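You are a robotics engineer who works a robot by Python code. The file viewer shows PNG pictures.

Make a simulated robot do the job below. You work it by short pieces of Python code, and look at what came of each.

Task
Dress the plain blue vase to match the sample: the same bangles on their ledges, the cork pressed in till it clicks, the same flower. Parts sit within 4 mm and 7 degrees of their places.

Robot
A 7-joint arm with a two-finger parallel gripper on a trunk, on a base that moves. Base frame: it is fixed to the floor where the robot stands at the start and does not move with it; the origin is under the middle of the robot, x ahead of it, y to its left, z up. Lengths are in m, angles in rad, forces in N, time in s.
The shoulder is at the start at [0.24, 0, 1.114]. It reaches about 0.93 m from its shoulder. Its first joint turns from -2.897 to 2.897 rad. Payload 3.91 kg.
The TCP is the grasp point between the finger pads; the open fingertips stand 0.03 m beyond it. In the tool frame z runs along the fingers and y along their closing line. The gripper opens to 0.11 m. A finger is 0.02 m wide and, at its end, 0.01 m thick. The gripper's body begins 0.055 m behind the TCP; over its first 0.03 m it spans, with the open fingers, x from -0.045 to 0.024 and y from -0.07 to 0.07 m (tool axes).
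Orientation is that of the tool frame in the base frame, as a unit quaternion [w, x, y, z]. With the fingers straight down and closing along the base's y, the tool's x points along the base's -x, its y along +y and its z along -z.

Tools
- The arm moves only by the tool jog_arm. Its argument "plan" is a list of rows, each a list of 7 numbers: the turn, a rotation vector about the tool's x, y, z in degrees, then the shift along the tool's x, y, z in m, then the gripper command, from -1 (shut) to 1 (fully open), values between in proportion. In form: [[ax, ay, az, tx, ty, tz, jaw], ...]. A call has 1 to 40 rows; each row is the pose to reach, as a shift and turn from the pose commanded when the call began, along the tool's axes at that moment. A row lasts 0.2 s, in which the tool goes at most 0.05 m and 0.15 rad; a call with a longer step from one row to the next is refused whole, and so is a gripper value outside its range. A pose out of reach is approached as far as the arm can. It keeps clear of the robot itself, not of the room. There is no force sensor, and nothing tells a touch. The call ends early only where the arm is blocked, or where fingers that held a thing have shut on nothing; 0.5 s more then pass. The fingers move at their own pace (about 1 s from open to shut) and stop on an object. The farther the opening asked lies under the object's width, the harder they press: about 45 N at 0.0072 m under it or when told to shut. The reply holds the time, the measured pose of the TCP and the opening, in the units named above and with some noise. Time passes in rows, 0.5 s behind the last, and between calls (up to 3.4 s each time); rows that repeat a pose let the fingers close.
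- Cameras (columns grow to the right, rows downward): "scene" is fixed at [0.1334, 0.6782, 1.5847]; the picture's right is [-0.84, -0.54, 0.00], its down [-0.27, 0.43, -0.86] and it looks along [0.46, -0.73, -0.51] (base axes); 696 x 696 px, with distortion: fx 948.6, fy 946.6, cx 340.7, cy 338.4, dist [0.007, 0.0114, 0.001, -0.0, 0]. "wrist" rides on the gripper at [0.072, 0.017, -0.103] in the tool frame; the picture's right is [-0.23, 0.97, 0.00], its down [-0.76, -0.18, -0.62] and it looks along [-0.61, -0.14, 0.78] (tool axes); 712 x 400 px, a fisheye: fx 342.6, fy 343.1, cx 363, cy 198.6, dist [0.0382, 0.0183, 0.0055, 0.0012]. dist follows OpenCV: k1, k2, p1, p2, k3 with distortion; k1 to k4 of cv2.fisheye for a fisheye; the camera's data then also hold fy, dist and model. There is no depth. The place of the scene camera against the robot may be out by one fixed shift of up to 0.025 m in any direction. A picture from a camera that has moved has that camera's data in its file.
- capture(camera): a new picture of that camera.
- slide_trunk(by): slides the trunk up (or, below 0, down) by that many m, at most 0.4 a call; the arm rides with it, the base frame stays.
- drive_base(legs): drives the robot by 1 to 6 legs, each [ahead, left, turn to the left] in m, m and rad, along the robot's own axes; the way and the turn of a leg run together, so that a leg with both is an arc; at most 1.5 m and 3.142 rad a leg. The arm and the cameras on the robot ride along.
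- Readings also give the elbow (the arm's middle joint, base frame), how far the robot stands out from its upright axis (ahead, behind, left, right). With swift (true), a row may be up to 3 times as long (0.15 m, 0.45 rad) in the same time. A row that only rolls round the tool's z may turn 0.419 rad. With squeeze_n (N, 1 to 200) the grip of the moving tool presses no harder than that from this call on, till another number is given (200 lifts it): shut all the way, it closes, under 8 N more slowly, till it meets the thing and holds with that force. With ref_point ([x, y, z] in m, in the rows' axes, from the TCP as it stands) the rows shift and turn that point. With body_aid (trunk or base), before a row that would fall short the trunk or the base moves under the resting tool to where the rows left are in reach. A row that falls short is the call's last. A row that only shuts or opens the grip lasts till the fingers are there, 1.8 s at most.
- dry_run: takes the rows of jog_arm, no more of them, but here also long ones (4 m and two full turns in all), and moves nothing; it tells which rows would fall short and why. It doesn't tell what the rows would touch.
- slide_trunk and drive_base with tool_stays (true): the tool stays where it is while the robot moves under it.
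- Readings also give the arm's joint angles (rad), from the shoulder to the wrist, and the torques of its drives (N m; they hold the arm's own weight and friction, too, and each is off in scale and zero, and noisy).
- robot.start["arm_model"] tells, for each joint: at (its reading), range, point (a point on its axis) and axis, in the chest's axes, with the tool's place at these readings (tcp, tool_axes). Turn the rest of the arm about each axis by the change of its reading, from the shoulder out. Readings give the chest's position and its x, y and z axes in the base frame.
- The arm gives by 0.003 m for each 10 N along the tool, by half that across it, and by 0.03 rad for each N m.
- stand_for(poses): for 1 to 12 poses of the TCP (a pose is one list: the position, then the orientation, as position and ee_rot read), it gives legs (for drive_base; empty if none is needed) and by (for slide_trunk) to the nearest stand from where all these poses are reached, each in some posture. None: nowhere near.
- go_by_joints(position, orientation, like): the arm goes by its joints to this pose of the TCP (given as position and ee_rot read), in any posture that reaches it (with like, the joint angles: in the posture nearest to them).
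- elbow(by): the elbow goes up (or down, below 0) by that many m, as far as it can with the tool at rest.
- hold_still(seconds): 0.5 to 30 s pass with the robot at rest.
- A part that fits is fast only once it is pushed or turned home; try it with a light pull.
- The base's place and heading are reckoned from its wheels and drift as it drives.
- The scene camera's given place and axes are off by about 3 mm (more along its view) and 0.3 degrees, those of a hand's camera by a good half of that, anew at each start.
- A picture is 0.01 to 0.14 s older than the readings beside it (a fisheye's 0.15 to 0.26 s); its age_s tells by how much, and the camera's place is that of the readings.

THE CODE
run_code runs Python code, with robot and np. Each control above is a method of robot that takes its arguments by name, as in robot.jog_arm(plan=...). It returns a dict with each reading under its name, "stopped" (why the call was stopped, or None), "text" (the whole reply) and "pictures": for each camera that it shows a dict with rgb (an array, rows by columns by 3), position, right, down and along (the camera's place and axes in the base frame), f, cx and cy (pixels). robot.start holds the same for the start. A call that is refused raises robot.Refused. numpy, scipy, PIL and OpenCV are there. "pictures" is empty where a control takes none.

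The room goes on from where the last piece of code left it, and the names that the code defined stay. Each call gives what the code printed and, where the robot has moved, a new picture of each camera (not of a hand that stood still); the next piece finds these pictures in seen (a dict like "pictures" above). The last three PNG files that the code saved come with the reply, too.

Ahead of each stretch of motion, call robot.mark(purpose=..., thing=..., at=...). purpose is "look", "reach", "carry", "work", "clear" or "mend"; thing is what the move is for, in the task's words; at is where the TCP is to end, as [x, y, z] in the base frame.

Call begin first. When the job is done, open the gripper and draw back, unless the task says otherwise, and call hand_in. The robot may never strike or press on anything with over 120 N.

Request:
begin()

```text
The code runs in /workdir/runs/start0.
clock: 0.0
position: [0.5331, -0.1543, 1.2348]
ee_rot: [0.0, 0.0, 1.0, -0.001]
grip_width: 0.11
joint angles: [-0.641, 1.983, 0.894, 1.944, 0.887, 1.969, 1.548]
joint torques: [0.0, 11.41, -7.05, -4.41, 0.02, -0.02, 0.02]
elbow: [0.5138, 0.1693, 1.2786]
trunk travel left (down, up): [-0.629, 0.053]
robot x, y, heading: [-0.001, -0.0004, -0.004]
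stands out: [0.601, 0.34, 0.34, 0.34]
chest position: [0.1398, 0.0007, 1.1139]
chest axes: [[1.0, 0.0, 0.0], [0.0, 1.0, 0.0], [0.0, 0.0, 1.0]]
at 0 s; pictures: scene, wrist
```

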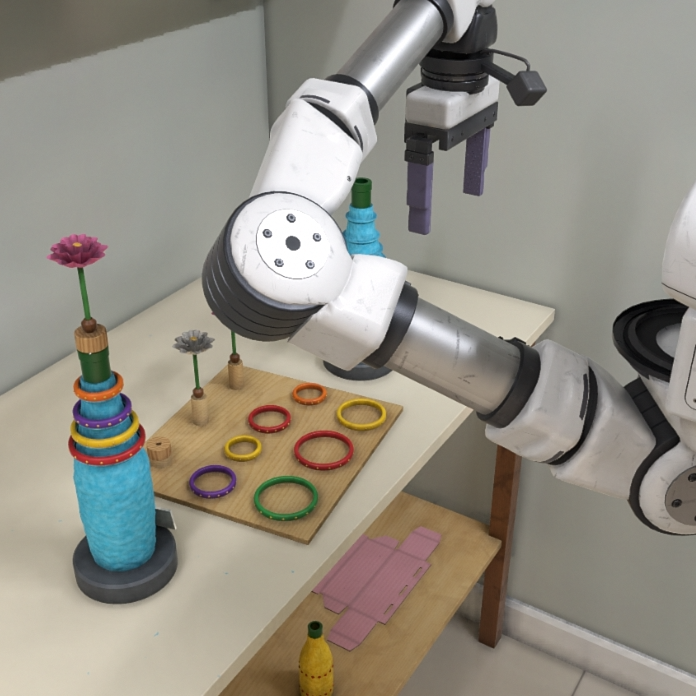

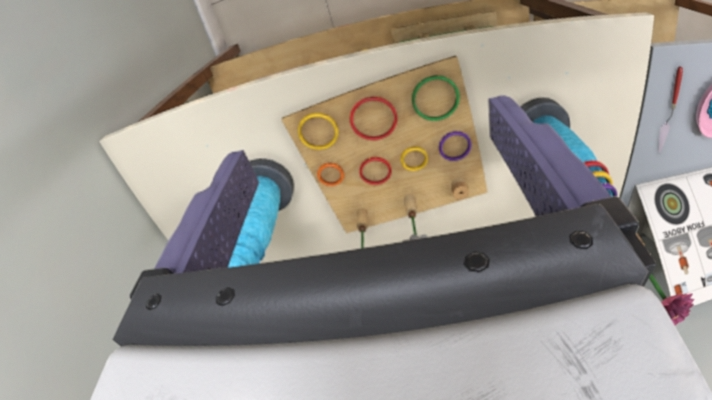

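```python
import numpy as np, cv2, json
from PIL import Image
np.set_printoptions(precision=4, suppress=True)
s=robot.start
for k,v in s.items():
    if k!='pictures': print(k, v)
for c,p in s['pictures'].items():
    print(c,{k:(v if k!='rgb' else v.shape) for k,v in p.items()})
def crop(p,box,sc,name):
    im=Image.fromarray(np.asarray(p['rgb'] if isinstance(p,dict) else p).astype(np.uint8)).crop(box)
    im=im.resize((int(im.width*sc),int(im.height*sc)),Image.BICUBIC); im.save(name)
S0=s['pictures']['scene']; W0=s['pictures']['wrist']
crop(S0,(20,220,220,620),3,'a.png')
crop(S0,(130,300,430,560),4,'b.png')
crop(W0,(512,0,712,400),3,'c.png')
```

```text
stopped None
text clock: 0.0
position: [0.5331, -0.1543, 1.2348]
ee_rot: [0.0, 0.0, 1.0, -0.001]
grip_width: 0.11
joint angles: [-0.641, 1.983, 0.894, 1.944, 0.887, 1.969, 1.548]
joint torques: [0.0, 11.41, -7.05, -4.41, 0.02, -0.02, 0.02]
elbow: [0.5138, 0.1693, 1.2786]
trunk travel left (down, up): [-0.629, 0.053]
robot x, y, heading: [-0.001, -0.0004, -0.004]
stands out: [0.601, 0.34, 0.34, 0.34]
chest position: [0.1398, 0.0007, 1.1139]
chest axes: [[1.0, 0.0, 0.0], [0.0, 1.0, 0.0], [0.0, 0.0, 1.0]]
clock 0.0
position [0.5331, -0.1543, 1.2348]
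ee_rot [0.0, 0.0, 1.0, -0.001]
grip_width 0.11
joint angles [-0.641, 1.983, 0.894, 1.944, 0.887, 1.969, 1.548]
joint torques [0.0, 11.41, -7.05, -4.41, 0.02, -0.02, 0.02]
elbow [0.5138, 0.1693, 1.2786]
trunk travel left (down, up) [-0.629, 0.053]
robot x, y, heading [-0.001, -0.0004, -0.004]
stands out [0.601, 0.34, 0.34, 0.34]
chest position [0.1398, 0.0007, 1.1139]
chest axes [[1.0, 0.0, 0.0], [0.0, 1.0, 0.0], [0.0, 0.0, 1.0]]
arm_model {'at': [-0.64036, 1.98304, 0.89431, 1.94447, 0.88698, 1.96873, 1.54758], 'range': [[-2.86234, 2.86234], [-1.15192, 2.16421], [-2.56563, 2.56563], [0.03491, 2.56563], [-2.86234, 2.86234], [-2.00713, 2.00713], [-3.00197, 3.00197]], 'point': [[0.1, 0.0, 0.1], [0.1, 0.0, 0.0], [0.1794, 0.0591, 0.0433], [0.3738, 0.1697, 0.1645], [0.3989, 0.0716, 0.2297], [0.3935, -0.154, 0.3246], [0.3935, -0.154, 0.2546]], 'axis': [[0.0, 0.0, -1.0], [0.5975, -0.8019, 0.0], [0.7347, 0.5474, 0.4006], [0.6246, -0.3154, -0.7145], [-0.0218, -0.9215, 0.3878], [0.9997, -0.0236, 0.0], [0.0, -0.0004, -1.0]], 'slides': [False, False, False, False, False, False, False], 'tcp': [0.3935, -0.1541, 0.1196], 'tool_axes': [[-1.0, 0.0004, 0.0], [0.0004, 1.0, -0.0004], [0.0, -0.0004, -1.0]]}
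scene {'position': array([0.1334, 0.6782, 1.5847]), 'right': array([-0.8432, -0.5376,  0.    ]), 'down': array([-0.2726,  0.4277, -0.8618]), 'along': array([ 0.4633, -0.7267, -0.5072]), 'f': 948.6, 'cx': 340.7, 'cy': 338.4, 'fy': 946.6, 'dist': array([ 0.007 ,  0.0114,  0.001 , -0.    ,  0.    ]), 'model': 'radial', 'age_s': 0.039, 'rgb': (696, 696, 3)}
wrist {'position': array([ 0.4617, -0.1359,  1.3382]), 'right': array([0.2268, 0.9739, 0.0004]), 'down': array([ 0.7615, -0.1776,  0.6234]), 'along': array([ 0.6072, -0.141 , -0.782 ]), 'f': 342.6, 'cx': 363.0, 'cy': 198.6, 'fy': 343.1, 'dist': array([0.0382, 0.0183, 0.0055, 0.0012]), 'model': 'fisheye', 'age_s': 0.176, 'rgb': (400, 712, 3)}
at 0 s; pictures: a.png, b.png, c.png
```

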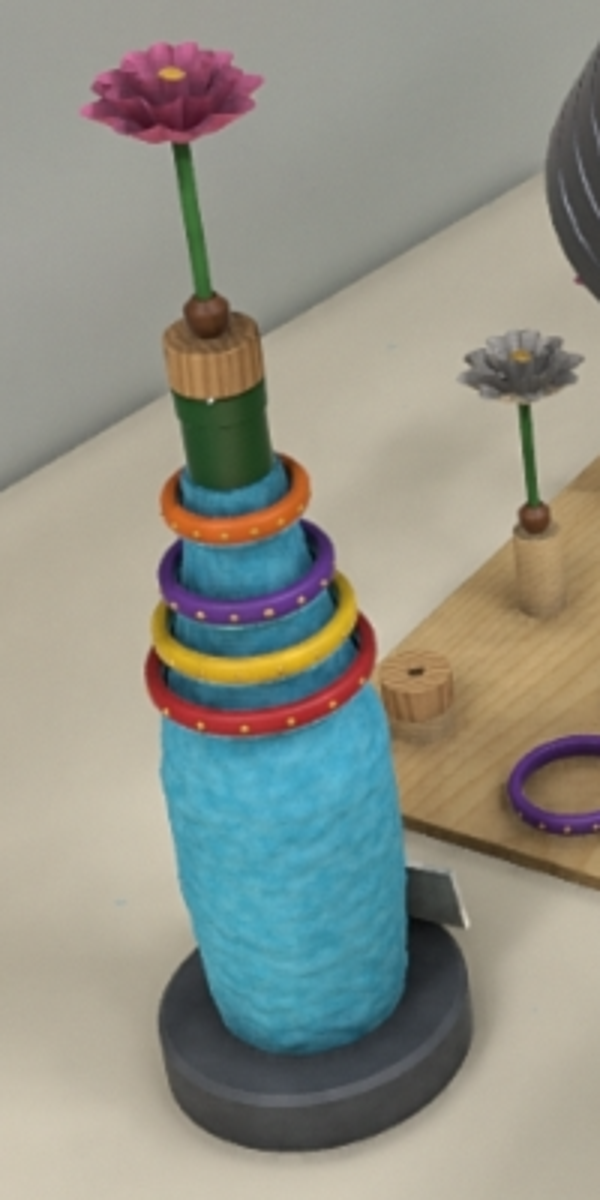

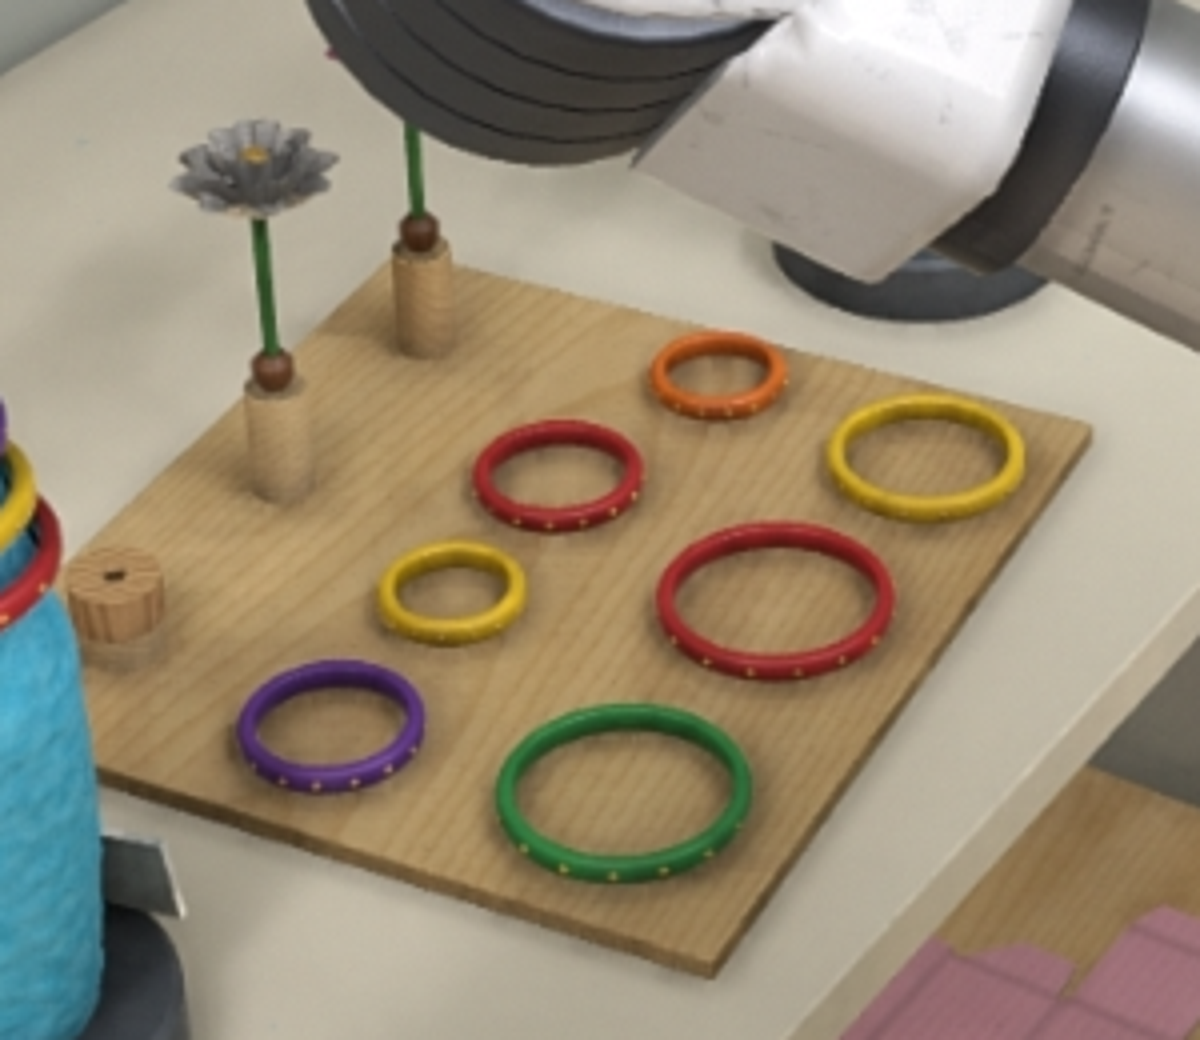

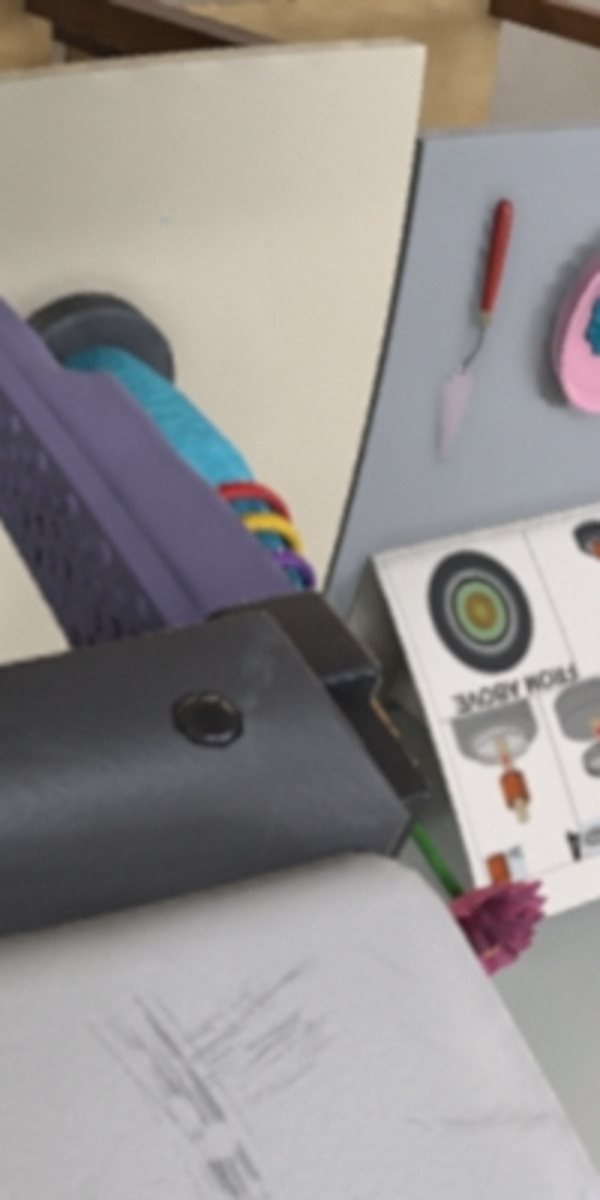

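```python
from scipy.spatial.transform import Rotation as Rot
from scipy.optimize import least_squares
def camR(p):
    R=np.array([p['right'],p['down'],p['along']],float)
    U,_,Vt=np.linalg.svd(R); return U@Vt
def K(p): return np.array([[p['f'],0,p['cx']],[0,p['fy'],p['cy']],[0,0,1.]])
def proj(p,X):
    X=np.atleast_2d(np.asarray(X,float)); Y=(X-p['position'])@camR(p).T
    d=np.asarray(p['dist'],float)
    if p['model']=='fisheye':
        r=np.hypot(Y[:,0],Y[:,1]); th=np.arctan2(r,Y[:,2])
        td=th*(1+d[0]*th**2+d[1]*th**4+d[2]*th**6+d[3]*th**8)
        return np.c_[p['f']*td*Y[:,0]/np.maximum(r,1e-12)+p['cx'],p['fy']*td*Y[:,1]/np.maximum(r,1e-12)+p['cy']]
    x=Y[:,0]/Y[:,2]; y=Y[:,1]/Y[:,2]; r2=x*x+y*y
    k=1+d[0]*r2+d[1]*r2**2+d[4]*r2**3
    xd=x*k+2*d[2]*x*y+d[3]*(r2+2*x*x); yd=y*k+d[2]*(r2+2*y*y)+2*d[3]*x*y
    return np.c_[p['f']*xd+p['cx'],p['fy']*yd+p['cy']]
def ray(p,uv):
    uv=np.asarray(uv,float).reshape(-1,1,2)
    if p['model']=='fisheye':
        d=np.asarray(p['dist'],float)
        x=(uv[:,0,0]-p['cx'])/p['f']; y=(uv[:,0,1]-p['cy'])/p['fy']; td=np.hypot(x,y); th=td.copy()
        for _ in range(30):
            th-= (th*(1+d[0]*th**2+d[1]*th**4+d[2]*th**6+d[3]*th**8)-td)/(1+3*d[0]*th**2+5*d[1]*th**4+7*d[2]*th**6+9*d[3]*th**8)
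        s_=np.sin(th)/np.maximum(td,1e-12); v=np.c_[x*s_,y*s_,np.cos(th)]
    else:
        n=cv2.undistortPoints(uv,K(p),np.asarray(p['dist'],float)).reshape(-1,2)
        v=np.c_[n,np.ones(len(n))]
    v=v@camR(p); return v/np.linalg.norm(v,axis=1,keepdims=True)
def onz(p,uv,z):
    d=ray(p,uv); t=(z-p['position'][2])/d[:,2]; return p['position']+d*t[:,None]
def tri(obs):
    A=np.zeros((3,3)); b=np.zeros(3); L=[]
    for p,uv in obs:
        d=ray(p,uv)[0]; M=np.eye(3)-np.outer(d,d); A+=M; b+=M@p['position']; L.append((M,p['position']))
    X=np.linalg.solve(A,b); return X,[round(float(np.linalg.norm(M@(X-o))),4) for M,o in L]
crop(W0,(260,40,520,260),4,'a.png')
crop(S0,(300,160,420,400),5,'b.png')
P={'orange':((309.3,393.5),(330.5,174)),'yelL':((361.2,414),(318,131.5)),'redL':((323.6,449.6),(373,118)),'green':((285.8,497.6),(435.6,98)),'purple':((212.5,481),(454.6,146)),'yelS':((242.7,447.8),(414.5,159)),'redS':((269,418.6),(375.5,170.5)),
'c1':((403,406),(282,118)),'c2':((308,540),(457,56)),'cork':((159,443.6),(460.6,192)),'tab':((555,309),(100,139))}
for k,(a,b) in P.items(): print(k,*tri([(S0,a),(W0,b)]))
```

```text
orange [ 0.8004 -0.2782  0.8062] [0.0024, 0.0024]
yelL [ 0.7092 -0.275   0.8054] [0.0026, 0.0026]
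redL [ 0.7072 -0.1761  0.8055] [0.0016, 0.0016]
green [ 0.6921 -0.0665  0.8065] [0.0019, 0.0019]
purple [ 0.7911 -0.0429  0.8066] [0.0021, 0.0021]
yelS [ 0.8016 -0.1192  0.8076] [0.0028, 0.0028]
redS [ 0.8119 -0.1941  0.8068] [0.0022, 0.0022]
c1 [ 0.6707 -0.3296  0.8012] [0.002, 0.002]
c2 [ 0.6282 -0.0219  0.8015] [0.0019, 0.0019]
cork [ 0.8789 -0.0428  0.8316] [0.0021, 0.0021]
tab [ 0.6005 -0.7458  0.7896] [0.002, 0.002]
at 0 s; pictures: a.png, b.png
```

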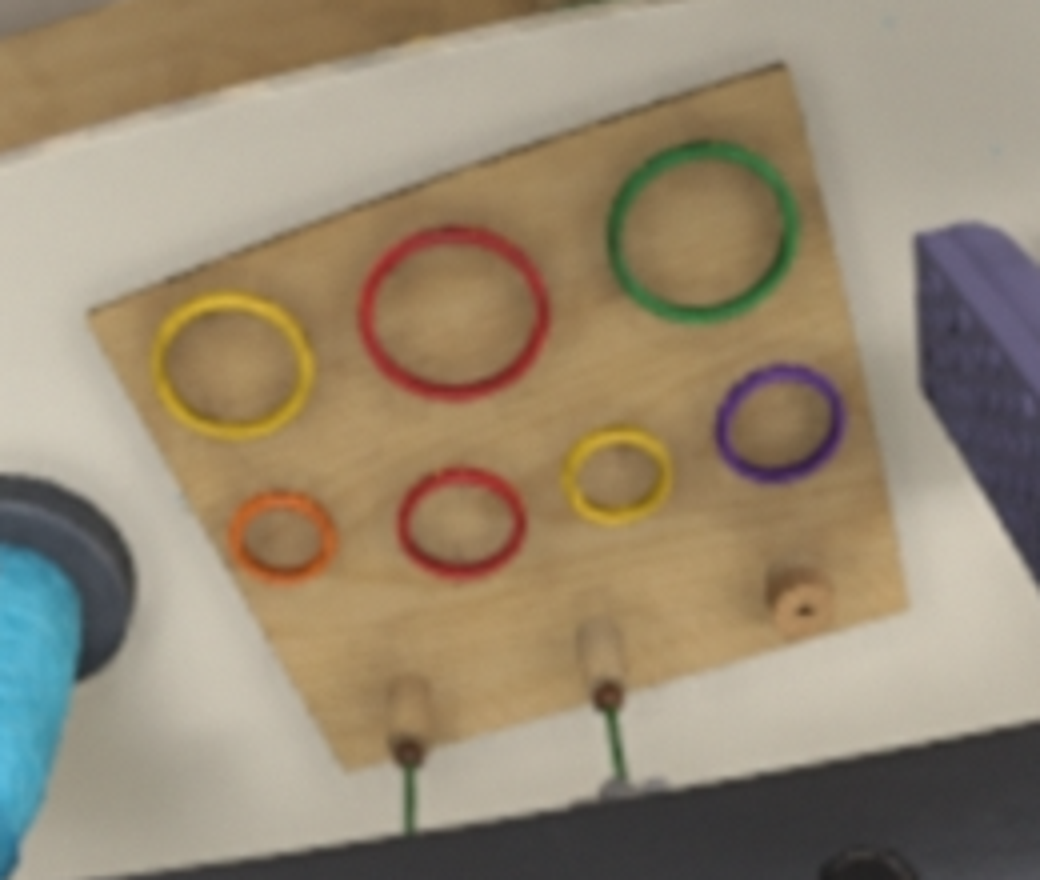

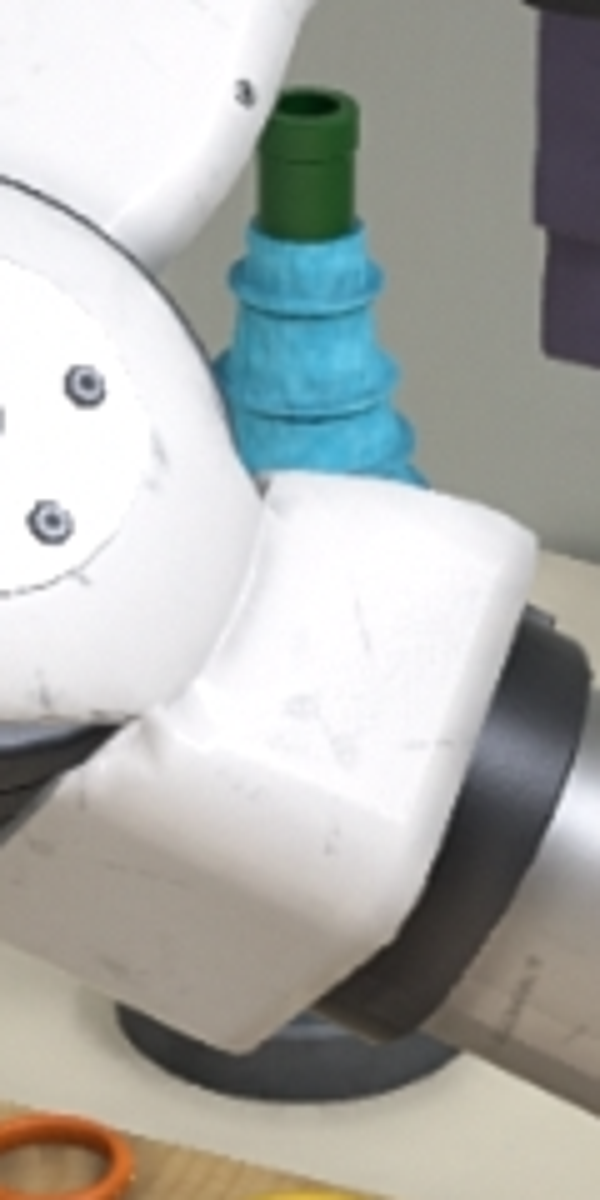

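```python
def cr(x,y,box,sc): return (box[0]+(x+0.5)/sc-0.5, box[1]+(y+0.5)/sc-0.5)
B=(130,300);
for k,(l,r) in {'orange':((649,375),(790,375)),'yelL':((825,458),(1027,458)),'redL':((656,600),(897,600)),'green':((496,790),(753,790)),'purple':((236,725),(427,725)),'yelS':((377,592),(528,592)),'redS':((471,475),(645,475))}.items():
    a=onz(S0,[cr(*l,B,4),cr(*r,B,4)],0.806); print(k,a.mean(0),np.linalg.norm(a[0]-a[1]))
A=(20,220)
# sample base
a=onz(S0,[cr(159,1015,A,3),cr(470,1000,A,3)],0.82); print('base top',a.mean(0),np.linalg.norm(a[0]-a[1]))
pts=[(166,1075),(190,1118),(240,1143),(300,1150),(360,1138),(420,1108),(460,1068),(472,1035)]
a=onz(S0,[cr(*q,A,3) for q in pts],0.795)
def circ(a):
    r=least_squares(lambda x:np.hypot(a[:,0]-x[0],a[:,1]-x[1])-x[2],[*a[:,:2].mean(0),0.05]); return r.x
cs=circ(a); print(cs)
def onaxis(p,uv,xy):
    d=ray(p,uv)[0]; o=p['position']; t=((np.array(xy)-o[:2])@d[:2])/(d[:2]@d[:2]); return o+t*d
for k,(l,r) in {'red':((145,680),(377,650)),'yel':((151,630),(359,605)),'pur':((158,580),(337,558)),'or':((160,505),(312,490)),'corktop':((163,340),(261,328)),'corkbot':((168,380),(264,368)),'neck':((182,460),(272,450)),'bead':((183,318),(230,314)),'flower':((82,108),(264,80)),'body':((165,800),(395,770))}.items():
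    a=onaxis(S0,cr(*l,A,3),cs[:2]); b=onaxis(S0,cr(*r,A,3),cs[:2]); print(k,(a+b)/2,np.linalg.norm(a-b))
C=(300,160)
a=onz(S0,[cr(*q,C,5) for q in [(120,1020),(150,1060),(220,1092),(300,1102),(380,1090),(440,1068),(460,1052)]],0.795)
cv=circ(a); print(cv)
for k,(l,r) in {'top':((256,105),(360,105)),'l4':((229,280),(385,280)),'l3':((213,372),(402,372))}.items():
    a=onaxis(S0,cr(*l,C,5),cv[:2]); b=onaxis(S0,cr(*r,C,5),cv[:2]); print(k,(a+b)/2,np.linalg.norm(a-b))
D=(260,40)
print('bead pink',tri([(S0,cr(419,232,B,4)),(W0,cr(409,752,D,4))]))
print('bead grey',tri([(S0,cr(272,369,B,4)),(W0,cr(608,695,D,4))]))
```

```text
orange [ 0.7975 -0.2779  0.806 ] 0.051919891700318445
yelL [ 0.7056 -0.2734  0.806 ] 0.07193936193330078
redL [ 0.7047 -0.1753  0.806 ] 0.08126282130409913
green [ 0.6908 -0.0674  0.806 ] 0.08089410225123318
purple [ 0.7891 -0.043   0.806 ] 0.06150587713689015
yelS [ 0.7995 -0.1202  0.806 ] 0.05106164613169173
redS [ 0.8099 -0.1945  0.806 ] 0.06154945076504209
base top [0.7767 0.1284 0.82  ] 0.11706294882421636
[0.7846 0.121  0.0588]
red [0.7835 0.1226 0.9757] 0.08057866111729918
yel [0.7836 0.1221 0.9961] 0.07147053623046742
pur [0.7839 0.1219 1.0166] 0.06088515325113705
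or [0.7843 0.1218 1.0463] 0.05080771370139076
corktop [0.7845 0.1213 1.111 ] 0.03172356367983443
corkbot [0.7849 0.1219 1.0956] 0.031334096814540836
neck [0.7853 0.1222 1.0635] 0.02983640975768878
bead [0.7852 0.1219 1.118 ] 0.015096289559750403
flower [0.7843 0.1221 1.1994] 0.0563637549862489
body [0.7833 0.1225 0.9212] 0.08213040561853482
[ 0.7935 -0.4118  0.0574]
top [ 0.7937 -0.4115  1.0954] 0.029510236607132305
l4 [ 0.7933 -0.4115  1.0419] 0.04515281694605649
l3 [ 0.7928 -0.4116  1.0129] 0.055282836196719774
bead pink (array([ 0.9075, -0.2422,  0.8515]), [0.0016, 0.0016])
bead grey (array([ 0.8935, -0.1422,  0.8517]), [0.0012, 0.0012])
at 0 s; pictures: none, as the robot has not moved
```

```python
from PIL import ImageDraw
def q2R(q): return Rot.from_quat([q[1],q[2],q[3],q[0]]).as_matrix()
def R2q(R):
    q=Rot.from_matrix(R).as_quat(); return [float(q[3]),float(q[0]),float(q[1]),float(q[2])]
def over(p,box,sc,name,curves=(),pts=(),gamma=1.0):
    a=np.asarray(p['rgb']).astype(float); a=(255*(a/255)**gamma).astype(np.uint8)
    im=Image.fromarray(a).crop(box)
    im=im.resize((int(im.width*sc),int(im.height*sc)),Image.BICUBIC); d=ImageDraw.Draw(im)
    f=lambda X:((proj(p,X)-np.array(box[:2])+0.5)*sc-0.5)
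    for c in curves: d.line([tuple(u) for u in f(c)],fill=(255,255,255),width=1)
    for X in pts:
        u=f(X)[0]; d.line([u[0]-5,u[1],u[0]+5,u[1]],fill=(255,0,0)); d.line([u[0],u[1]-5,u[0],u[1]+5],fill=(255,0,0))
    im.save(name)
p0=np.array(s['position']); R0=q2R(s['ee_rot'])
def fingers(p,R,w):
    out=[]
    for sg in (1,-1):
        out.append(p+np.array([[-.01,sg*w/2,-.055],[-.01,sg*w/2,.03],[.01,sg*w/2,.03],[.01,sg*w/2,-.055]])@R.T)
        out.append(p+np.array([[-.01,sg*w/2,.03],[-.01,sg*(w/2+.01),.03],[.01,sg*(w/2+.01),.03],[.01,sg*w/2,.03]])@R.T)
    return out
body=p0+np.array([[-.045,-.07,-.055],[-.045,.07,-.055],[.024,.07,-.055],[.024,-.07,-.055],[-.045,-.07,-.055]])@R0.T
over(S0,(370,0,570,250),4,'a.png',fingers(p0,R0,.11)+[body],[p0,W0['position']],0.7)
over(W0,(100,50,680,360),2,'b.png',fingers(p0,R0,.11),[p0],0.7)
crop(S0,(65,305,125,375),12,'c.png')
```

```text
at 0 s; pictures: a.png, b.png, c.png
```

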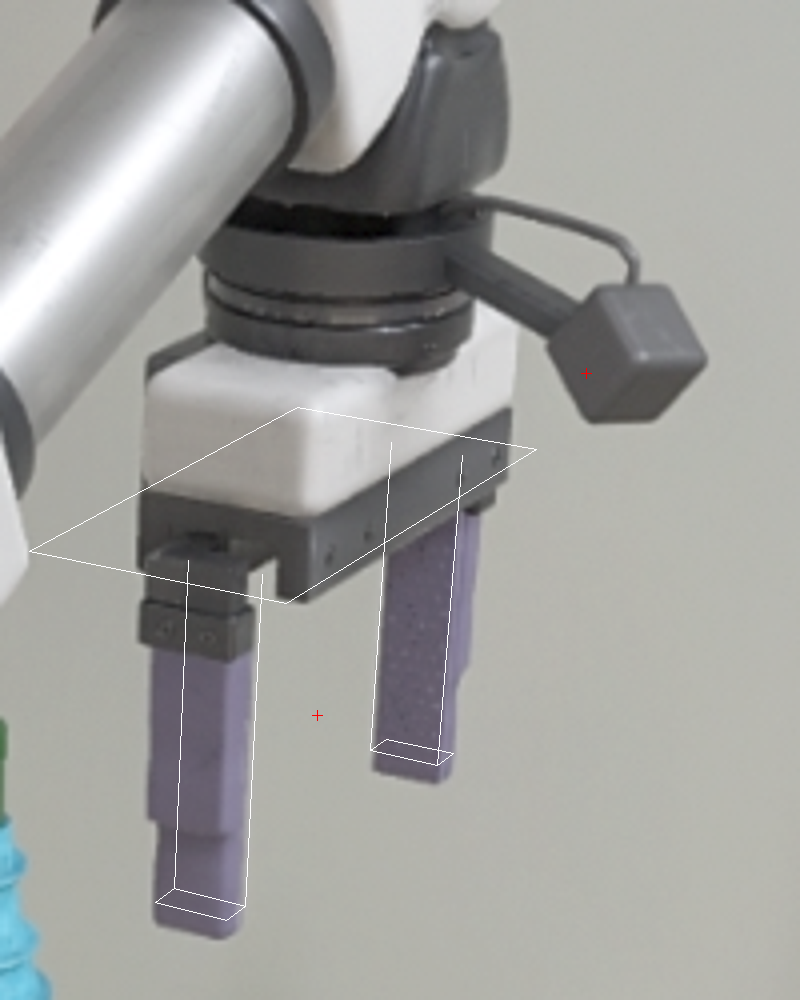

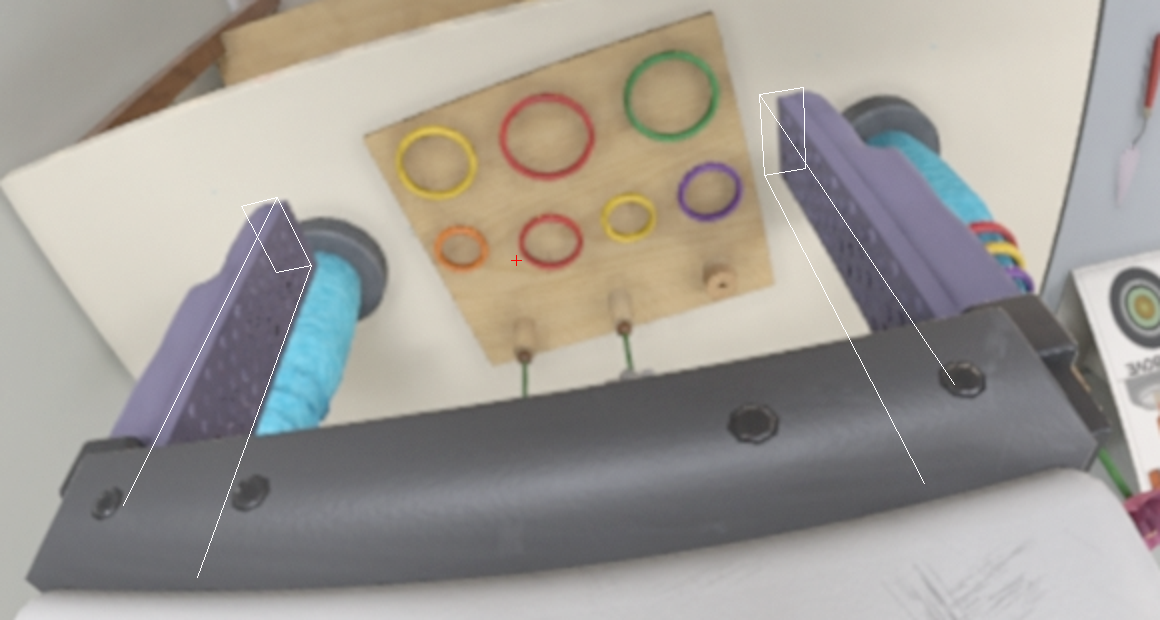

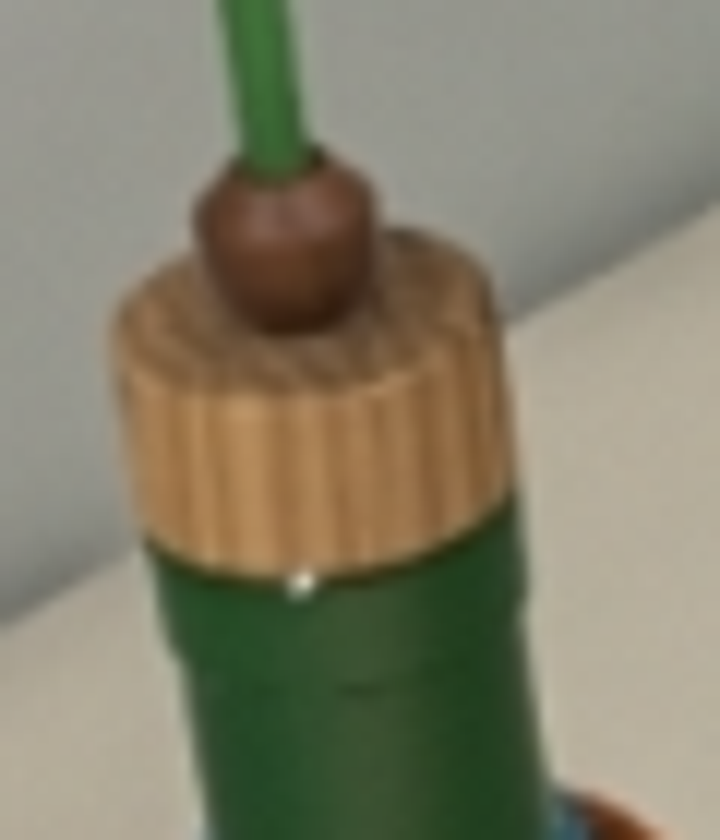

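```python
for i in range(5):
    r=robot.capture(camera='wrist')
    if i==0: print(r['text'], r.keys())
    w=r['pictures']['wrist']; print(r.get('clock'),r.get('position'),r.get('ee_rot'),w['position'],w['along'],w['right'])
AM=s['arm_model']; qa=np.array(AM['at']); AP=np.array(AM['point']); AX=np.array(AM['axis']); AX/=np.linalg.norm(AX,axis=1,keepdims=True); RG=np.array(AM['range'])
def fk(q,chest=np.array([0.14,0,1.114]),allp=False):
    R=np.eye(3); t=np.zeros(3); P=[];Ax=[]
    for i in range(7):
        P.append(R@AP[i]+t+chest); Ax.append(R@AX[i])
        Ri=Rot.from_rotvec(AX[i]*(q[i]-qa[i])).as_matrix(); ti=AP[i]-Ri@AP[i]
        t=R@ti+t; R=R@Ri
    p=R@np.array(AM['tcp'])+t+chest; Rt=R@np.array(AM['tool_axes']).T
    return (p,Rt,np.array(P),np.array(Ax)) if allp else (p,Rt)
def ik(p,R,q0,chest=np.array([0.14,0,1.114])):
    def f(q):
        a,b=fk(q,chest); return np.r_[(a-p)*10,Rot.from_matrix(b@R.T).as_rotvec(),0.01*(q-q0)]
    r=least_squares(f,np.clip(q0,RG[:,0]+1e-3,RG[:,1]-1e-3),bounds=(RG[:,0],RG[:,1])); return r.x,np.linalg.norm(r.fun[:6])
def ori(az,tilt,camtop=True):
    az=np.radians(az); t=np.radians(tilt); h=np.array([np.cos(az),np.sin(az),0]); up=np.array([0,0,1.])
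    z=h*np.sin(t)-up*np.cos(t); x=h*np.cos(t)+up*np.sin(t)
    if not camtop: x=-x
    return np.c_[x,np.cross(z,x),z]
for az in (0,-30,-45,-60,-90):
  for ct in (True,False):
    R=ori(az,45,ct); q0=qa.copy()
    if ct: q0[6]-=np.pi
    print(az,ct)
    for G in ([0.705,-0.176,0.805],[0.7935,-0.412,1.12],[0.7935,-0.412,0.976]):
        q0,e=ik(np.array(G)-R[:,2]*0.025,R,q0); print('   ',q0,round(e,4),fk(q0,allp=True)[2][3])
```

```text
taken dict_keys(['stopped', 'text', 'taken', 'pictures'])
None None None [ 0.4617 -0.1359  1.3382] [ 0.6072 -0.141  -0.782 ] [0.2268 0.9739 0.0004]
None None None [ 0.4617 -0.1359  1.3382] [ 0.6072 -0.141  -0.782 ] [0.2268 0.9739 0.0004]
None None None [ 0.4617 -0.1359  1.3382] [ 0.6072 -0.141  -0.782 ] [0.2268 0.9739 0.0004]
None None None [ 0.4617 -0.1359  1.3382] [ 0.6072 -0.141  -0.782 ] [0.2268 0.9739 0.0004]
None None None [ 0.4617 -0.1359  1.3382] [ 0.6072 -0.141  -0.782 ] [0.2268 0.9739 0.0004]
0 True
    [-0.5607  1.5433  1.9999  2.2332  2.6469  1.4549 -1.9028] 0.0003 [0.5615 0.1639 1.0895]
    [ 0.0691  1.8761  1.4796  1.4178  2.0665  1.6285 -1.4418] 0.0002 [ 0.5791 -0.0587  1.2253]
    [ 0.0486  1.6941  1.6369  1.5287  2.231   1.5274 -1.6126] 0.0 [ 0.5954 -0.0526  1.156 ]
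0 False
    [-0.561   1.5433  1.9999  2.2333  2.647   1.4548  1.2389] 0.0003 [0.5614 0.164  1.0895]
    [0.0688 1.8761 1.4796 1.4181 2.0665 1.6286 1.6998] 0.0002 [ 0.5791 -0.0586  1.2253]
    [0.0483 1.6941 1.6369 1.529  2.2311 1.5274 1.529 ] 0.0 [ 0.5954 -0.0525  1.156 ]
-30 True
    [-0.8822  1.4022  1.945   2.2695  2.6796  1.0046 -1.208 ] 0.0004 [0.4895 0.2514 1.041 ]
    [-0.1493  1.8168  1.3771  1.5879  1.9639  1.2992 -0.9928] 0.0002 [0.5888 0.0174 1.2083]
    [-0.1729  1.6267  1.558   1.695   2.2114  1.1828 -1.1396] 0.0001 [0.6001 0.0271 1.1346]
-30 False
    [-0.8824  1.4022  1.9449  2.2694  2.6795  1.0044  1.9339] 0.0004 [0.4895 0.2515 1.041 ]
    [-0.1495  1.8168  1.3771  1.5879  1.9638  1.2992  2.1489] 0.0002 [0.5887 0.0175 1.2083]
    [-0.1731  1.6267  1.558   1.695   2.2114  1.1827  2.0021] 0.0001 [0.6001 0.0271 1.1346]
-45 True
    [-0.9791  1.3649  1.9076  2.2171  2.4524  0.7875 -0.7567] 0.0004 [0.4629 0.2719 1.0291]
    [-0.226   1.8082  1.3696  1.5846  1.7994  1.1269 -0.6847] 0.0002 [0.5871 0.0443 1.2056]
    [-0.2513  1.6131  1.546   1.6917  2.0669  0.9929 -0.8156] 0.0001 [0.5971 0.0552 1.1301]
-45 False
    [-0.9793  1.3649  1.9075  2.217   2.4521  0.7874  2.3853] 0.0004 [0.4629 0.2719 1.029 ]
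    [-0.2261  1.8082  1.3697  1.5845  1.7992  1.1268  2.4571] 0.0002 [0.5871 0.0444 1.2056]
    [-0.2514  1.6131  1.546   1.6916  2.0667  0.9928  2.3262] 0.0001 [0.5971 0.0553 1.1301]
-60 True
    [-1.0032  1.3842  1.8843  2.1247  2.0538  0.6352 -0.2184] 0.0003 [0.4574 0.2785 1.0366]
    [-0.2694  1.8208  1.3953  1.522   1.5361  0.9935 -0.2948] 0.0002 [0.584  0.0589 1.2091]
    [-0.2949  1.6385  1.5724  1.6302  1.7814  0.8206 -0.3987] 0.0001 [0.5939 0.0706 1.1384]
-60 False
    [-1.0032  1.3841  1.8842  2.1244  2.0534  0.6351  2.9236] 0.0003 [0.4574 0.2785 1.0366]
    [-0.2695  1.8208  1.3953  1.5218  1.5359  0.9935  2.8471] 0.0002 [0.584  0.0589 1.2091]
    [-0.2949  1.6385  1.5724  1.63    1.7812  0.8205  2.7432] 0.0001 [0.5939 0.0706 1.1384]
-90 True
    [-0.9676  1.0463  1.571   1.8574  1.5376  1.1296  0.8036] 0.0004 [0.4458 0.2366 0.9338]
    [-0.1671  1.6488  1.2066  1.2227  1.2491  1.2443  0.5019] 0.0002 [0.5984 0.027  1.1546]
    [-0.2276  1.4411  1.3388  1.3427  1.3659  1.0746  0.5512] 0.0 [0.5965 0.0473 1.0755]
-90 False
    [-0.4982  2.0414  2.4994  1.8577  2.6362 -0.4522  2.1805] 0.0005 [0.5432 0.1408 1.2521]
    [ 0.0065  2.1642  2.3226  1.009   2.8623 -1.1201  1.29  ] 0.2572 [ 0.5517 -0.0279  1.2954]
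    [ 0.015   2.164   2.4501  1.3426  2.8623 -0.6498  1.4127] 0.0001 [ 0.5532 -0.0273  1.2928]
at 0 s; pictures: none, as the robot has not moved
```

```python
def ik3(p,R,q3,q0,chest=np.array([0.14,0,1.114])):
    def f(q):
        a,b=fk(q,chest); return np.r_[(a-p)*10,Rot.from_matrix(b@R.T).as_rotvec(),0.3*(q[2]-q3)]
    q0=q0.copy(); 
    r=least_squares(f,np.clip(q0,RG[:,0]+1e-3,RG[:,1]-1e-3),bounds=(RG[:,0],RG[:,1])); return r.x,np.linalg.norm(r.fun[:6])
def segd(a,b,c,d):
    A=a+(b-a)*np.linspace(0,1,80)[:,None]; Cc=c+(d-c)*np.linspace(0,1,40)[:,None]
    return np.linalg.norm(A[:,None]-Cc[None],axis=2).min()
def occl(q,T):
    p,R,P,_=fk(q,allp=True); return [round(segd(S0['position'],np.array(T),a,b),3) for a,b in ((P[1],P[3]),(P[3],P[5]),(P[5],p-R[:,2]*.06))]
keys=[('pre',[0.705,-0.176,0.90],-20),('red',[0.705,-0.176,0.805],-20),('top',[0.7935,-0.412,1.12],-30),('led',[0.7935,-0.412,0.976],-30),('pur',[0.79,-0.043,0.805],-5)]
for q3 in (0.4,0.9,1.3):
    q=np.array([-.6,1.0,q3,2.0,1.5,1.5,-1.0]); print(q3)
    for n,G,az in keys:
        R=ori(az,45); q,e=ik3(np.array(G)-R[:,2]*.025,R,q3,q); print('  ',n,q,round(e,3),fk(q,allp=True)[2][3],occl(q,G))
R=ori(-20,45); p=np.array([0.705,-0.176,0.90])-R[:,2]*.025
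rv=Rot.from_matrix(R0.T@R).as_rotvec(degrees=True); print(rv)
r=robot.dry_run(plan=[[*map(float,rv),*map(float,R0.T@(p-p0)),1.0]]); print(r)
```

```text
0.4
   pre [-0.269   0.3232  0.6122  2.341   2.8623  1.8319 -0.1767] 0.124 [0.382  0.0181 0.7818] [np.float64(0.277), np.float64(0.085), np.float64(0.036)]
   red [-0.1757  0.0312  0.422   2.2604  2.8623  1.5215  0.0807] 0.2 [ 0.2853 -0.0066  0.7552] [np.float64(0.286), np.float64(0.069), np.float64(0.027)]
   top [ 0.3545  1.1504  0.433   1.5869  2.8623  1.8681 -0.3801] 0.004 [ 0.5553 -0.1325  0.9963] [np.float64(0.248), np.float64(0.072), np.float64(0.048)]
   led [ 0.2248  0.8821  0.6012  1.6858  2.8623  1.6655 -0.4276] 0.039 [ 0.5245 -0.0855  0.9077] [np.float64(0.246), np.float64(0.069), np.float64(0.042)]
   pur [-0.5041  0.2001  0.5361  2.0916  2.8623  1.4922 -0.0014] 0.164 [0.3374 0.0332 0.7672] [np.float64(0.356), np.float64(0.091), np.float64(0.035)]
0.9
   pre [-0.5732  0.4505  1.0215  2.3518  2.8623  1.7945 -0.3688] 0.045 [0.402  0.0687 0.798 ] [np.float64(0.263), np.float64(0.093), np.float64(0.041)]
   red [-0.7454  0.1471  1.0667  2.2456  2.8623  1.5824 -0.0605] 0.179 [0.3121 0.0245 0.7604] [np.float64(0.278), np.float64(0.076), np.float64(0.03)]
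   top [ 0.0491  1.3822  0.9     1.5878  2.4248  1.6894 -0.715 ] 0.0 [ 0.5959 -0.0452  1.0681] [np.float64(0.193), np.float64(0.041), np.float64(0.048)]
   led [ 0.0472  1.015   0.9     1.6951  2.7165  1.5974 -0.631 ] 0.0 [ 0.5557 -0.0426  0.9427] [np.float64(0.215), np.float64(0.059), np.float64(0.043)]
   pur [-0.9249  0.3583  1.095   2.0921  2.8623  1.4872 -0.236 ] 0.099 [0.3502 0.0941 0.7826] [np.float64(0.334), np.float64(0.105), np.float64(0.04)]
1.3
   pre [-0.756   0.6516  1.3     2.3632  2.7922  1.7146 -0.5967] 0.0 [0.4277 0.1302 0.8335] [np.float64(0.239), np.float64(0.089), np.float64(0.043)]
   red [-1.0007  0.5412  1.5869  2.2627  2.8623  1.5019 -0.5214] 0.065 [0.3696 0.1367 0.8052] [np.float64(0.238), np.float64(0.088), np.float64(0.039)]
   top [-0.1298  1.7367  1.3     1.5877  2.0366  1.3743 -0.9574] 0.0 [0.5949 0.012  1.1828] [np.float64(0.112), np.float64(0.013), np.float64(0.048)]
   led [-0.1326  1.3441  1.3     1.695   2.4097  1.3944 -0.9397] 0.0 [0.5943 0.0129 1.0423] [np.float64(0.143), np.float64(0.027), np.float64(0.043)]
   pur [-1.0815  0.5502  1.3946  2.1057  2.8623  1.4286 -0.4779] 0.03 [0.3616 0.1545 0.8104] [np.float64(0.308), np.float64(0.115), np.float64(0.044)]
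[  61.6379   10.7242 -148.8812]
{'stopped': None, 'text': 'every row is in reach', 'every row is in reach': '', 'pictures': {}}
at 0 s; pictures: scene, wrist
```

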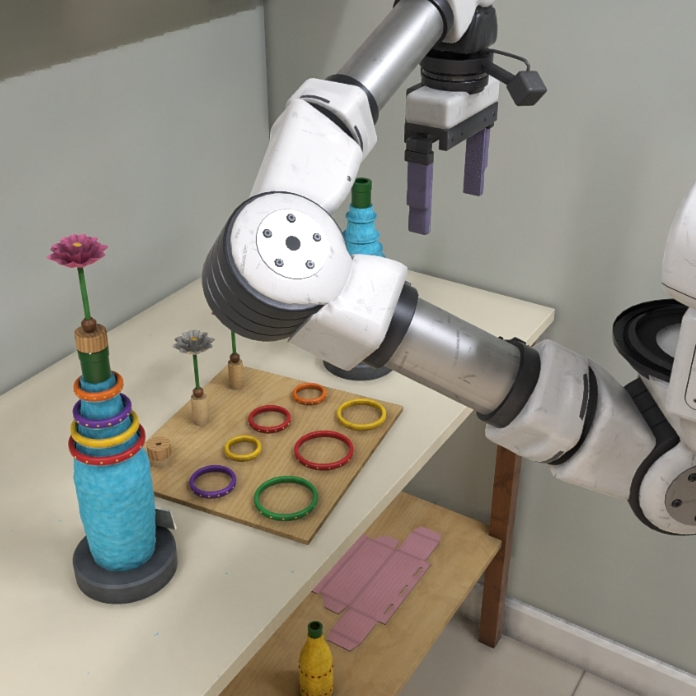

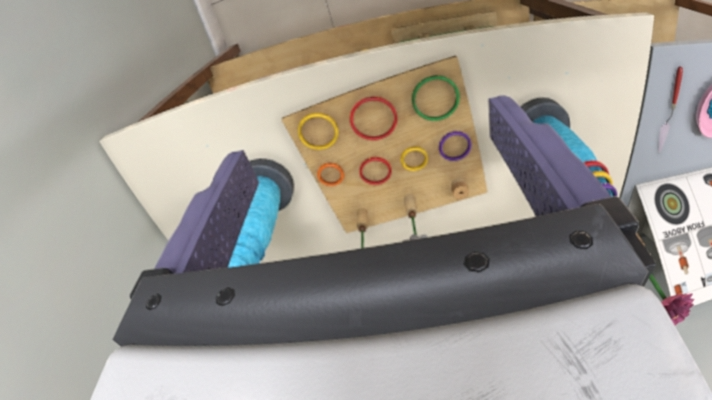

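```python
keys=[('pre',[0.705,-0.176,0.92],-20,45),('red',[0.705,-0.176,0.805],-20,45),('top',[0.7935,-0.412,1.12],-30,45),('led',[0.7935,-0.412,0.976],-30,45),('pur',[0.79,-0.043,0.805],-5,45),('cork',[0.879,-0.043,0.825],-5,20),('cork0',[0.879,-0.043,0.825],-5,0),('corkv',[0.7935,-0.412,1.13],-30,20),('corkv0',[0.7935,-0.412,1.13],-30,0),('fl',[0.9075,-0.242,0.852],-20,65),('flv',[0.7935,-0.412,1.16],-30,65)]
sol={}
for q3 in (0.5,1.0,1.5):
    q=np.array([-.6,1.0,q3,2.0,-.5,-1.5,2.0]); print(q3)
    for n,G,az,tl in keys:
        R=ori(az,tl); q,e=ik3(np.array(G)-R[:,2]*.025,R,q3,q); sol[q3,n]=q; print('  ',n,q,round(e,3),fk(q,allp=True)[2][3],np.array(occl(q,G)))
for q3 in (1.0,1.5):
  for t in np.linspace(0,1,11):
    p,R,P,_=fk(qa+(sol[q3,'pre']-qa)*t,allp=True); print(round(t,1),p,R[:,2],P[3],P[5])
```

```text
0.5
   pre [-0.0941  0.3286  0.5     2.3708 -0.0897 -1.8719  2.9809] 0.0 [ 0.3864 -0.0032  0.7833] [0.283 0.107 0.043]
   red [-0.1392  0.0465  0.5467  2.2686  0.0616 -1.5512  3.002 ] 0.094 [ 0.289  -0.0117  0.7558] [0.286 0.117 0.044]
   top [ 0.3087  1.1712  0.5     1.5879 -0.3349 -1.8536  2.7132] 0.0 [ 0.5623 -0.1205  1.0025] [0.241 0.069 0.048]
   led [ 0.3077  0.8382  0.5     1.6951 -0.165  -1.6767  2.7715] 0.0 [ 0.5097 -0.1034  0.8963] [0.258 0.08  0.043]
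   pur [-0.4559  0.1934  0.5907  2.108  -0.0308 -1.4972  3.002 ] 0.046 [0.3366 0.0255 0.7664] [0.358 0.126 0.047]
   cork [-0.2782  0.73    0.5     1.5378 -0.3081 -1.8256  2.927 ] 0.0 [0.4977 0.056  0.8664] [0.258 0.104 0.054]
   cork0 [-0.1968  0.9602  0.5     1.1465 -0.4473 -2.0033  2.9236] 0.0 [0.55   0.0446 0.933 ] [0.188 0.096 0.069]
   corkv [ 0.3283  1.4919  0.612   1.0865 -0.7024 -2.0071  2.6813] 0.017 [ 0.5753 -0.1356  1.1144] [0.139 0.041 0.068]
   corkv0 [ 0.5903  1.8312  0.5     0.1955 -0.5327 -1.964   2.973 ] 0.042 [ 0.5129 -0.2032  1.2366] [0.132 0.11  0.078]
   fl [ 0.3743  1.4826  0.5024  0.0349 -0.3827 -1.4212  3.002 ] 1.161 [ 0.5701 -0.1479  1.1131] [0.211 0.168 0.069]
   flv [ 0.2887  1.0493  0.5     1.7942 -0.151  -1.6259  2.7293] 0.0 [ 0.5492 -0.1095  0.9615] [0.312 0.095 0.04 ]
1.0
   pre [-0.5313  0.4941  1.      2.3709 -0.2542 -1.831   2.7373] 0.0 [0.4167 0.0694 0.8062] [0.262 0.098 0.043]
   red [-0.6525  0.0951  1.0693  2.2664  0.0008 -1.5655  3.002 ] 0.055 [0.2994 0.0065 0.7573] [0.283 0.112 0.043]
   top [-0.0056  1.4576  1.      1.588  -0.814  -1.6246  2.3589] 0.0 [ 0.6    -0.0277  1.0923] [0.176 0.034 0.048]
   led [-0.0078  1.0814  1.      1.6952 -0.4978 -1.5606  2.4371] 0.0 [ 0.5669 -0.0272  0.9616] [0.2   0.052 0.043]
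   pur [-0.8245  0.264   1.      2.1128 -0.1062 -1.47    2.9448] 0.0 [0.3381 0.0624 0.7715] [0.349 0.122 0.046]
   cork [-0.5665  0.9297  1.      1.5379 -0.6607 -1.6894  2.6654] 0.0 [0.509  0.1359 0.914 ] [0.205 0.084 0.054]
   cork0 [-0.4088  1.1318  1.      1.1466 -0.9127 -1.845   2.7158] 0.0 [0.5582 0.1055 0.9783] [0.138 0.076 0.069]
   corkv [ 0.1758  1.6629  1.      1.0757 -1.1355 -1.8354  2.5355] 0.0 [ 0.586  -0.0916  1.1661] [0.095 0.021 0.068]
   corkv0 [ 0.5526  1.8648  1.      0.1957 -1.0567 -1.9286  2.9357] 0.042 [ 0.513  -0.2032  1.2366] [0.132 0.11  0.078]
   fl [ 0.3662  1.4887  1.0015  0.0349 -0.8865 -1.416   3.002 ] 1.161 [ 0.5658 -0.1568  1.1035] [0.217 0.168 0.069]
   flv [-0.0656  1.362   1.      1.7943 -0.5129 -1.4757  2.3005] 0.0 [ 0.5973 -0.0063  1.0581] [0.24  0.073 0.04 ]
1.5
   pre [-0.8219  1.15    1.5     2.3709 -0.6164 -1.532   2.1144] 0.0 [0.4902 0.2174 0.9693] [0.168 0.056 0.043]
   red [-1.0541  0.1729  1.5     2.2787 -0.0548 -1.5088  2.9557] 0.0 [0.3025 0.0386 0.7598] [0.279 0.108 0.041]
   top [-0.1674  1.9457  1.5     1.5881 -1.2909 -1.1761  2.1031] 0.0 [0.5752 0.0209 1.2482] [0.058 0.005 0.048]
   led [-0.1703  1.5606  1.5     1.6953 -0.8869 -1.2345  2.0449] 0.0 [0.6007 0.0263 1.1129] [0.093 0.006 0.043]
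   pur [-1.1143  0.656   1.5     2.1128 -0.2833 -1.3895  2.5396] 0.0 [0.3693 0.1834 0.8303] [0.291 0.117 0.046]
   cork [-0.7101  1.3226  1.5     1.5379 -1.0865 -1.3705  2.4009] 0.0 [0.528  0.2012 1.0281] [0.11  0.061 0.054]
   cork0 [-0.5071  1.4157  1.5     1.1467 -1.4003 -1.5709  2.5947] 0.0 [0.5683 0.1421 1.0609] [0.085 0.07  0.069]
   corkv [ 0.0767  1.9538  1.5     1.0758 -1.665  -1.5333  2.4834] 0.0 [ 0.5693 -0.0606  1.2509] [0.028 0.013 0.068]
   corkv0 [ 0.5362  1.9113  1.5     0.1957 -1.5662 -1.8812  2.9223] 0.042 [ 0.5129 -0.2032  1.2366] [0.132 0.11  0.078]
   fl [ 0.3625  1.4969  1.5004  0.0349 -1.3878 -1.4081  3.002 ] 1.161 [ 0.5633 -0.1603  1.09  ] [0.218 0.165 0.069]
   flv [-0.2593  1.9525  1.5     1.7943 -0.8788 -1.069   1.8053] 0.0 [0.571  0.0514 1.2505] [0.091 0.032 0.04 ]
0.0 [ 0.5335 -0.1541  1.2336] [ 0.     -0.0004 -1.    ] [0.5138 0.1697 1.2785] [ 0.5335 -0.154   1.4386]
0.1 [ 0.5098 -0.2203  1.2236] [-0.2378 -0.4092 -0.8809] [0.5327 0.1788 1.2288] [ 0.5586 -0.1364  1.4042]
0.2 [ 0.4916 -0.2702  1.2539] [-0.4232 -0.7196 -0.5505] [0.5456 0.1831 1.1765] [ 0.5784 -0.1227  1.3668]
0.3 [ 0.4983 -0.2935  1.3068] [-0.4609 -0.8817 -0.1009] [0.5521 0.1827 1.1228] [ 0.5928 -0.1127  1.3275]
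0.4 [ 0.5384 -0.2889  1.3559] [-0.3084 -0.891   0.3333] [0.5519 0.1775 1.069 ] [ 0.6017 -0.1063  1.2875]
0.5 [ 0.6065 -0.2639  1.375 ] [ 0.0068 -0.7844  0.6202] [0.545  0.168  1.0161] [ 0.6051 -0.1031  1.2478]
0.6 [ 0.6844 -0.2305  1.3476] [ 0.3958 -0.6234  0.6743] [0.5314 0.1544 0.9655] [ 0.6032 -0.1028  1.2094]
0.7 [ 0.748  -0.2008  1.2723] [ 0.739  -0.4682  0.4844] [0.5113 0.1372 0.9181] [ 0.5965 -0.1048  1.173 ]
0.8 [ 0.7755 -0.1818  1.1627] [ 0.9274 -0.3562  0.1137] [0.4852 0.117  0.8752] [ 0.5854 -0.1088  1.1394]
0.9 [ 0.755  -0.1736  1.0426] [ 0.9002 -0.2903 -0.3245] [0.4534 0.0941 0.8376] [ 0.5704 -0.1141  1.1091]
1.0 [ 0.6884 -0.17    0.9377] [ 0.6645 -0.2418 -0.7071] [0.4167 0.0694 0.8062] [ 0.5521 -0.1204  1.0826]
0.0 [ 0.5335 -0.1541  1.2336] [ 0.     -0.0004 -1.    ] [0.5138 0.1697 1.2785] [ 0.5335 -0.154   1.4386]
0.1 [ 0.5096 -0.2102  1.2126] [-0.2356 -0.3185 -0.9182] [0.5218 0.1817 1.2496] [ 0.5579 -0.1449  1.4008]
0.2 [ 0.4916 -0.2592  1.2213] [-0.4164 -0.5985 -0.6844] [0.5275 0.1924 1.2196] [ 0.577  -0.1365  1.3616]
0.3 [ 0.4948 -0.2952  1.2492] [-0.4677 -0.8101 -0.3535] [0.5307 0.2018 1.1888] [ 0.5907 -0.1291  1.3216]
0.4 [ 0.5264 -0.3147  1.2785] [-0.3546 -0.9349 -0.0162] [0.5315 0.2097 1.1573] [ 0.599  -0.123   1.2818]
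0.5 [ 0.5825 -0.317   1.2897] [-0.0963 -0.9686  0.2293] [0.53   0.2159 1.1254] [ 0.6022 -0.1185  1.2427]
0.6 [ 0.6494 -0.3042  1.2686] [ 0.2386 -0.9205  0.3095] [0.5261 0.2203 1.0934] [ 0.6005 -0.1156  1.2051]
0.7 [ 0.7077 -0.28    1.211 ] [ 0.5538 -0.808   0.201 ] [0.5201 0.2227 1.0615] [ 0.5941 -0.1143  1.1698]
0.8 [ 0.7389 -0.248   1.1246] [ 0.7576 -0.6498 -0.0616] [0.512  0.2231 1.0301] [ 0.5836 -0.1148  1.1372]
0.9 [ 0.7323 -0.211   1.0266] [ 0.7946 -0.4591 -0.3974] [0.502  0.2214 0.9992] [ 0.5694 -0.1169  1.108 ]
1.0 [ 0.6884 -0.17    0.9377] [ 0.6645 -0.2418 -0.7071] [0.4902 0.2174 0.9693] [ 0.5522 -0.1204  1.0826]
at 0 s; pictures: none, as the robot has not moved
```

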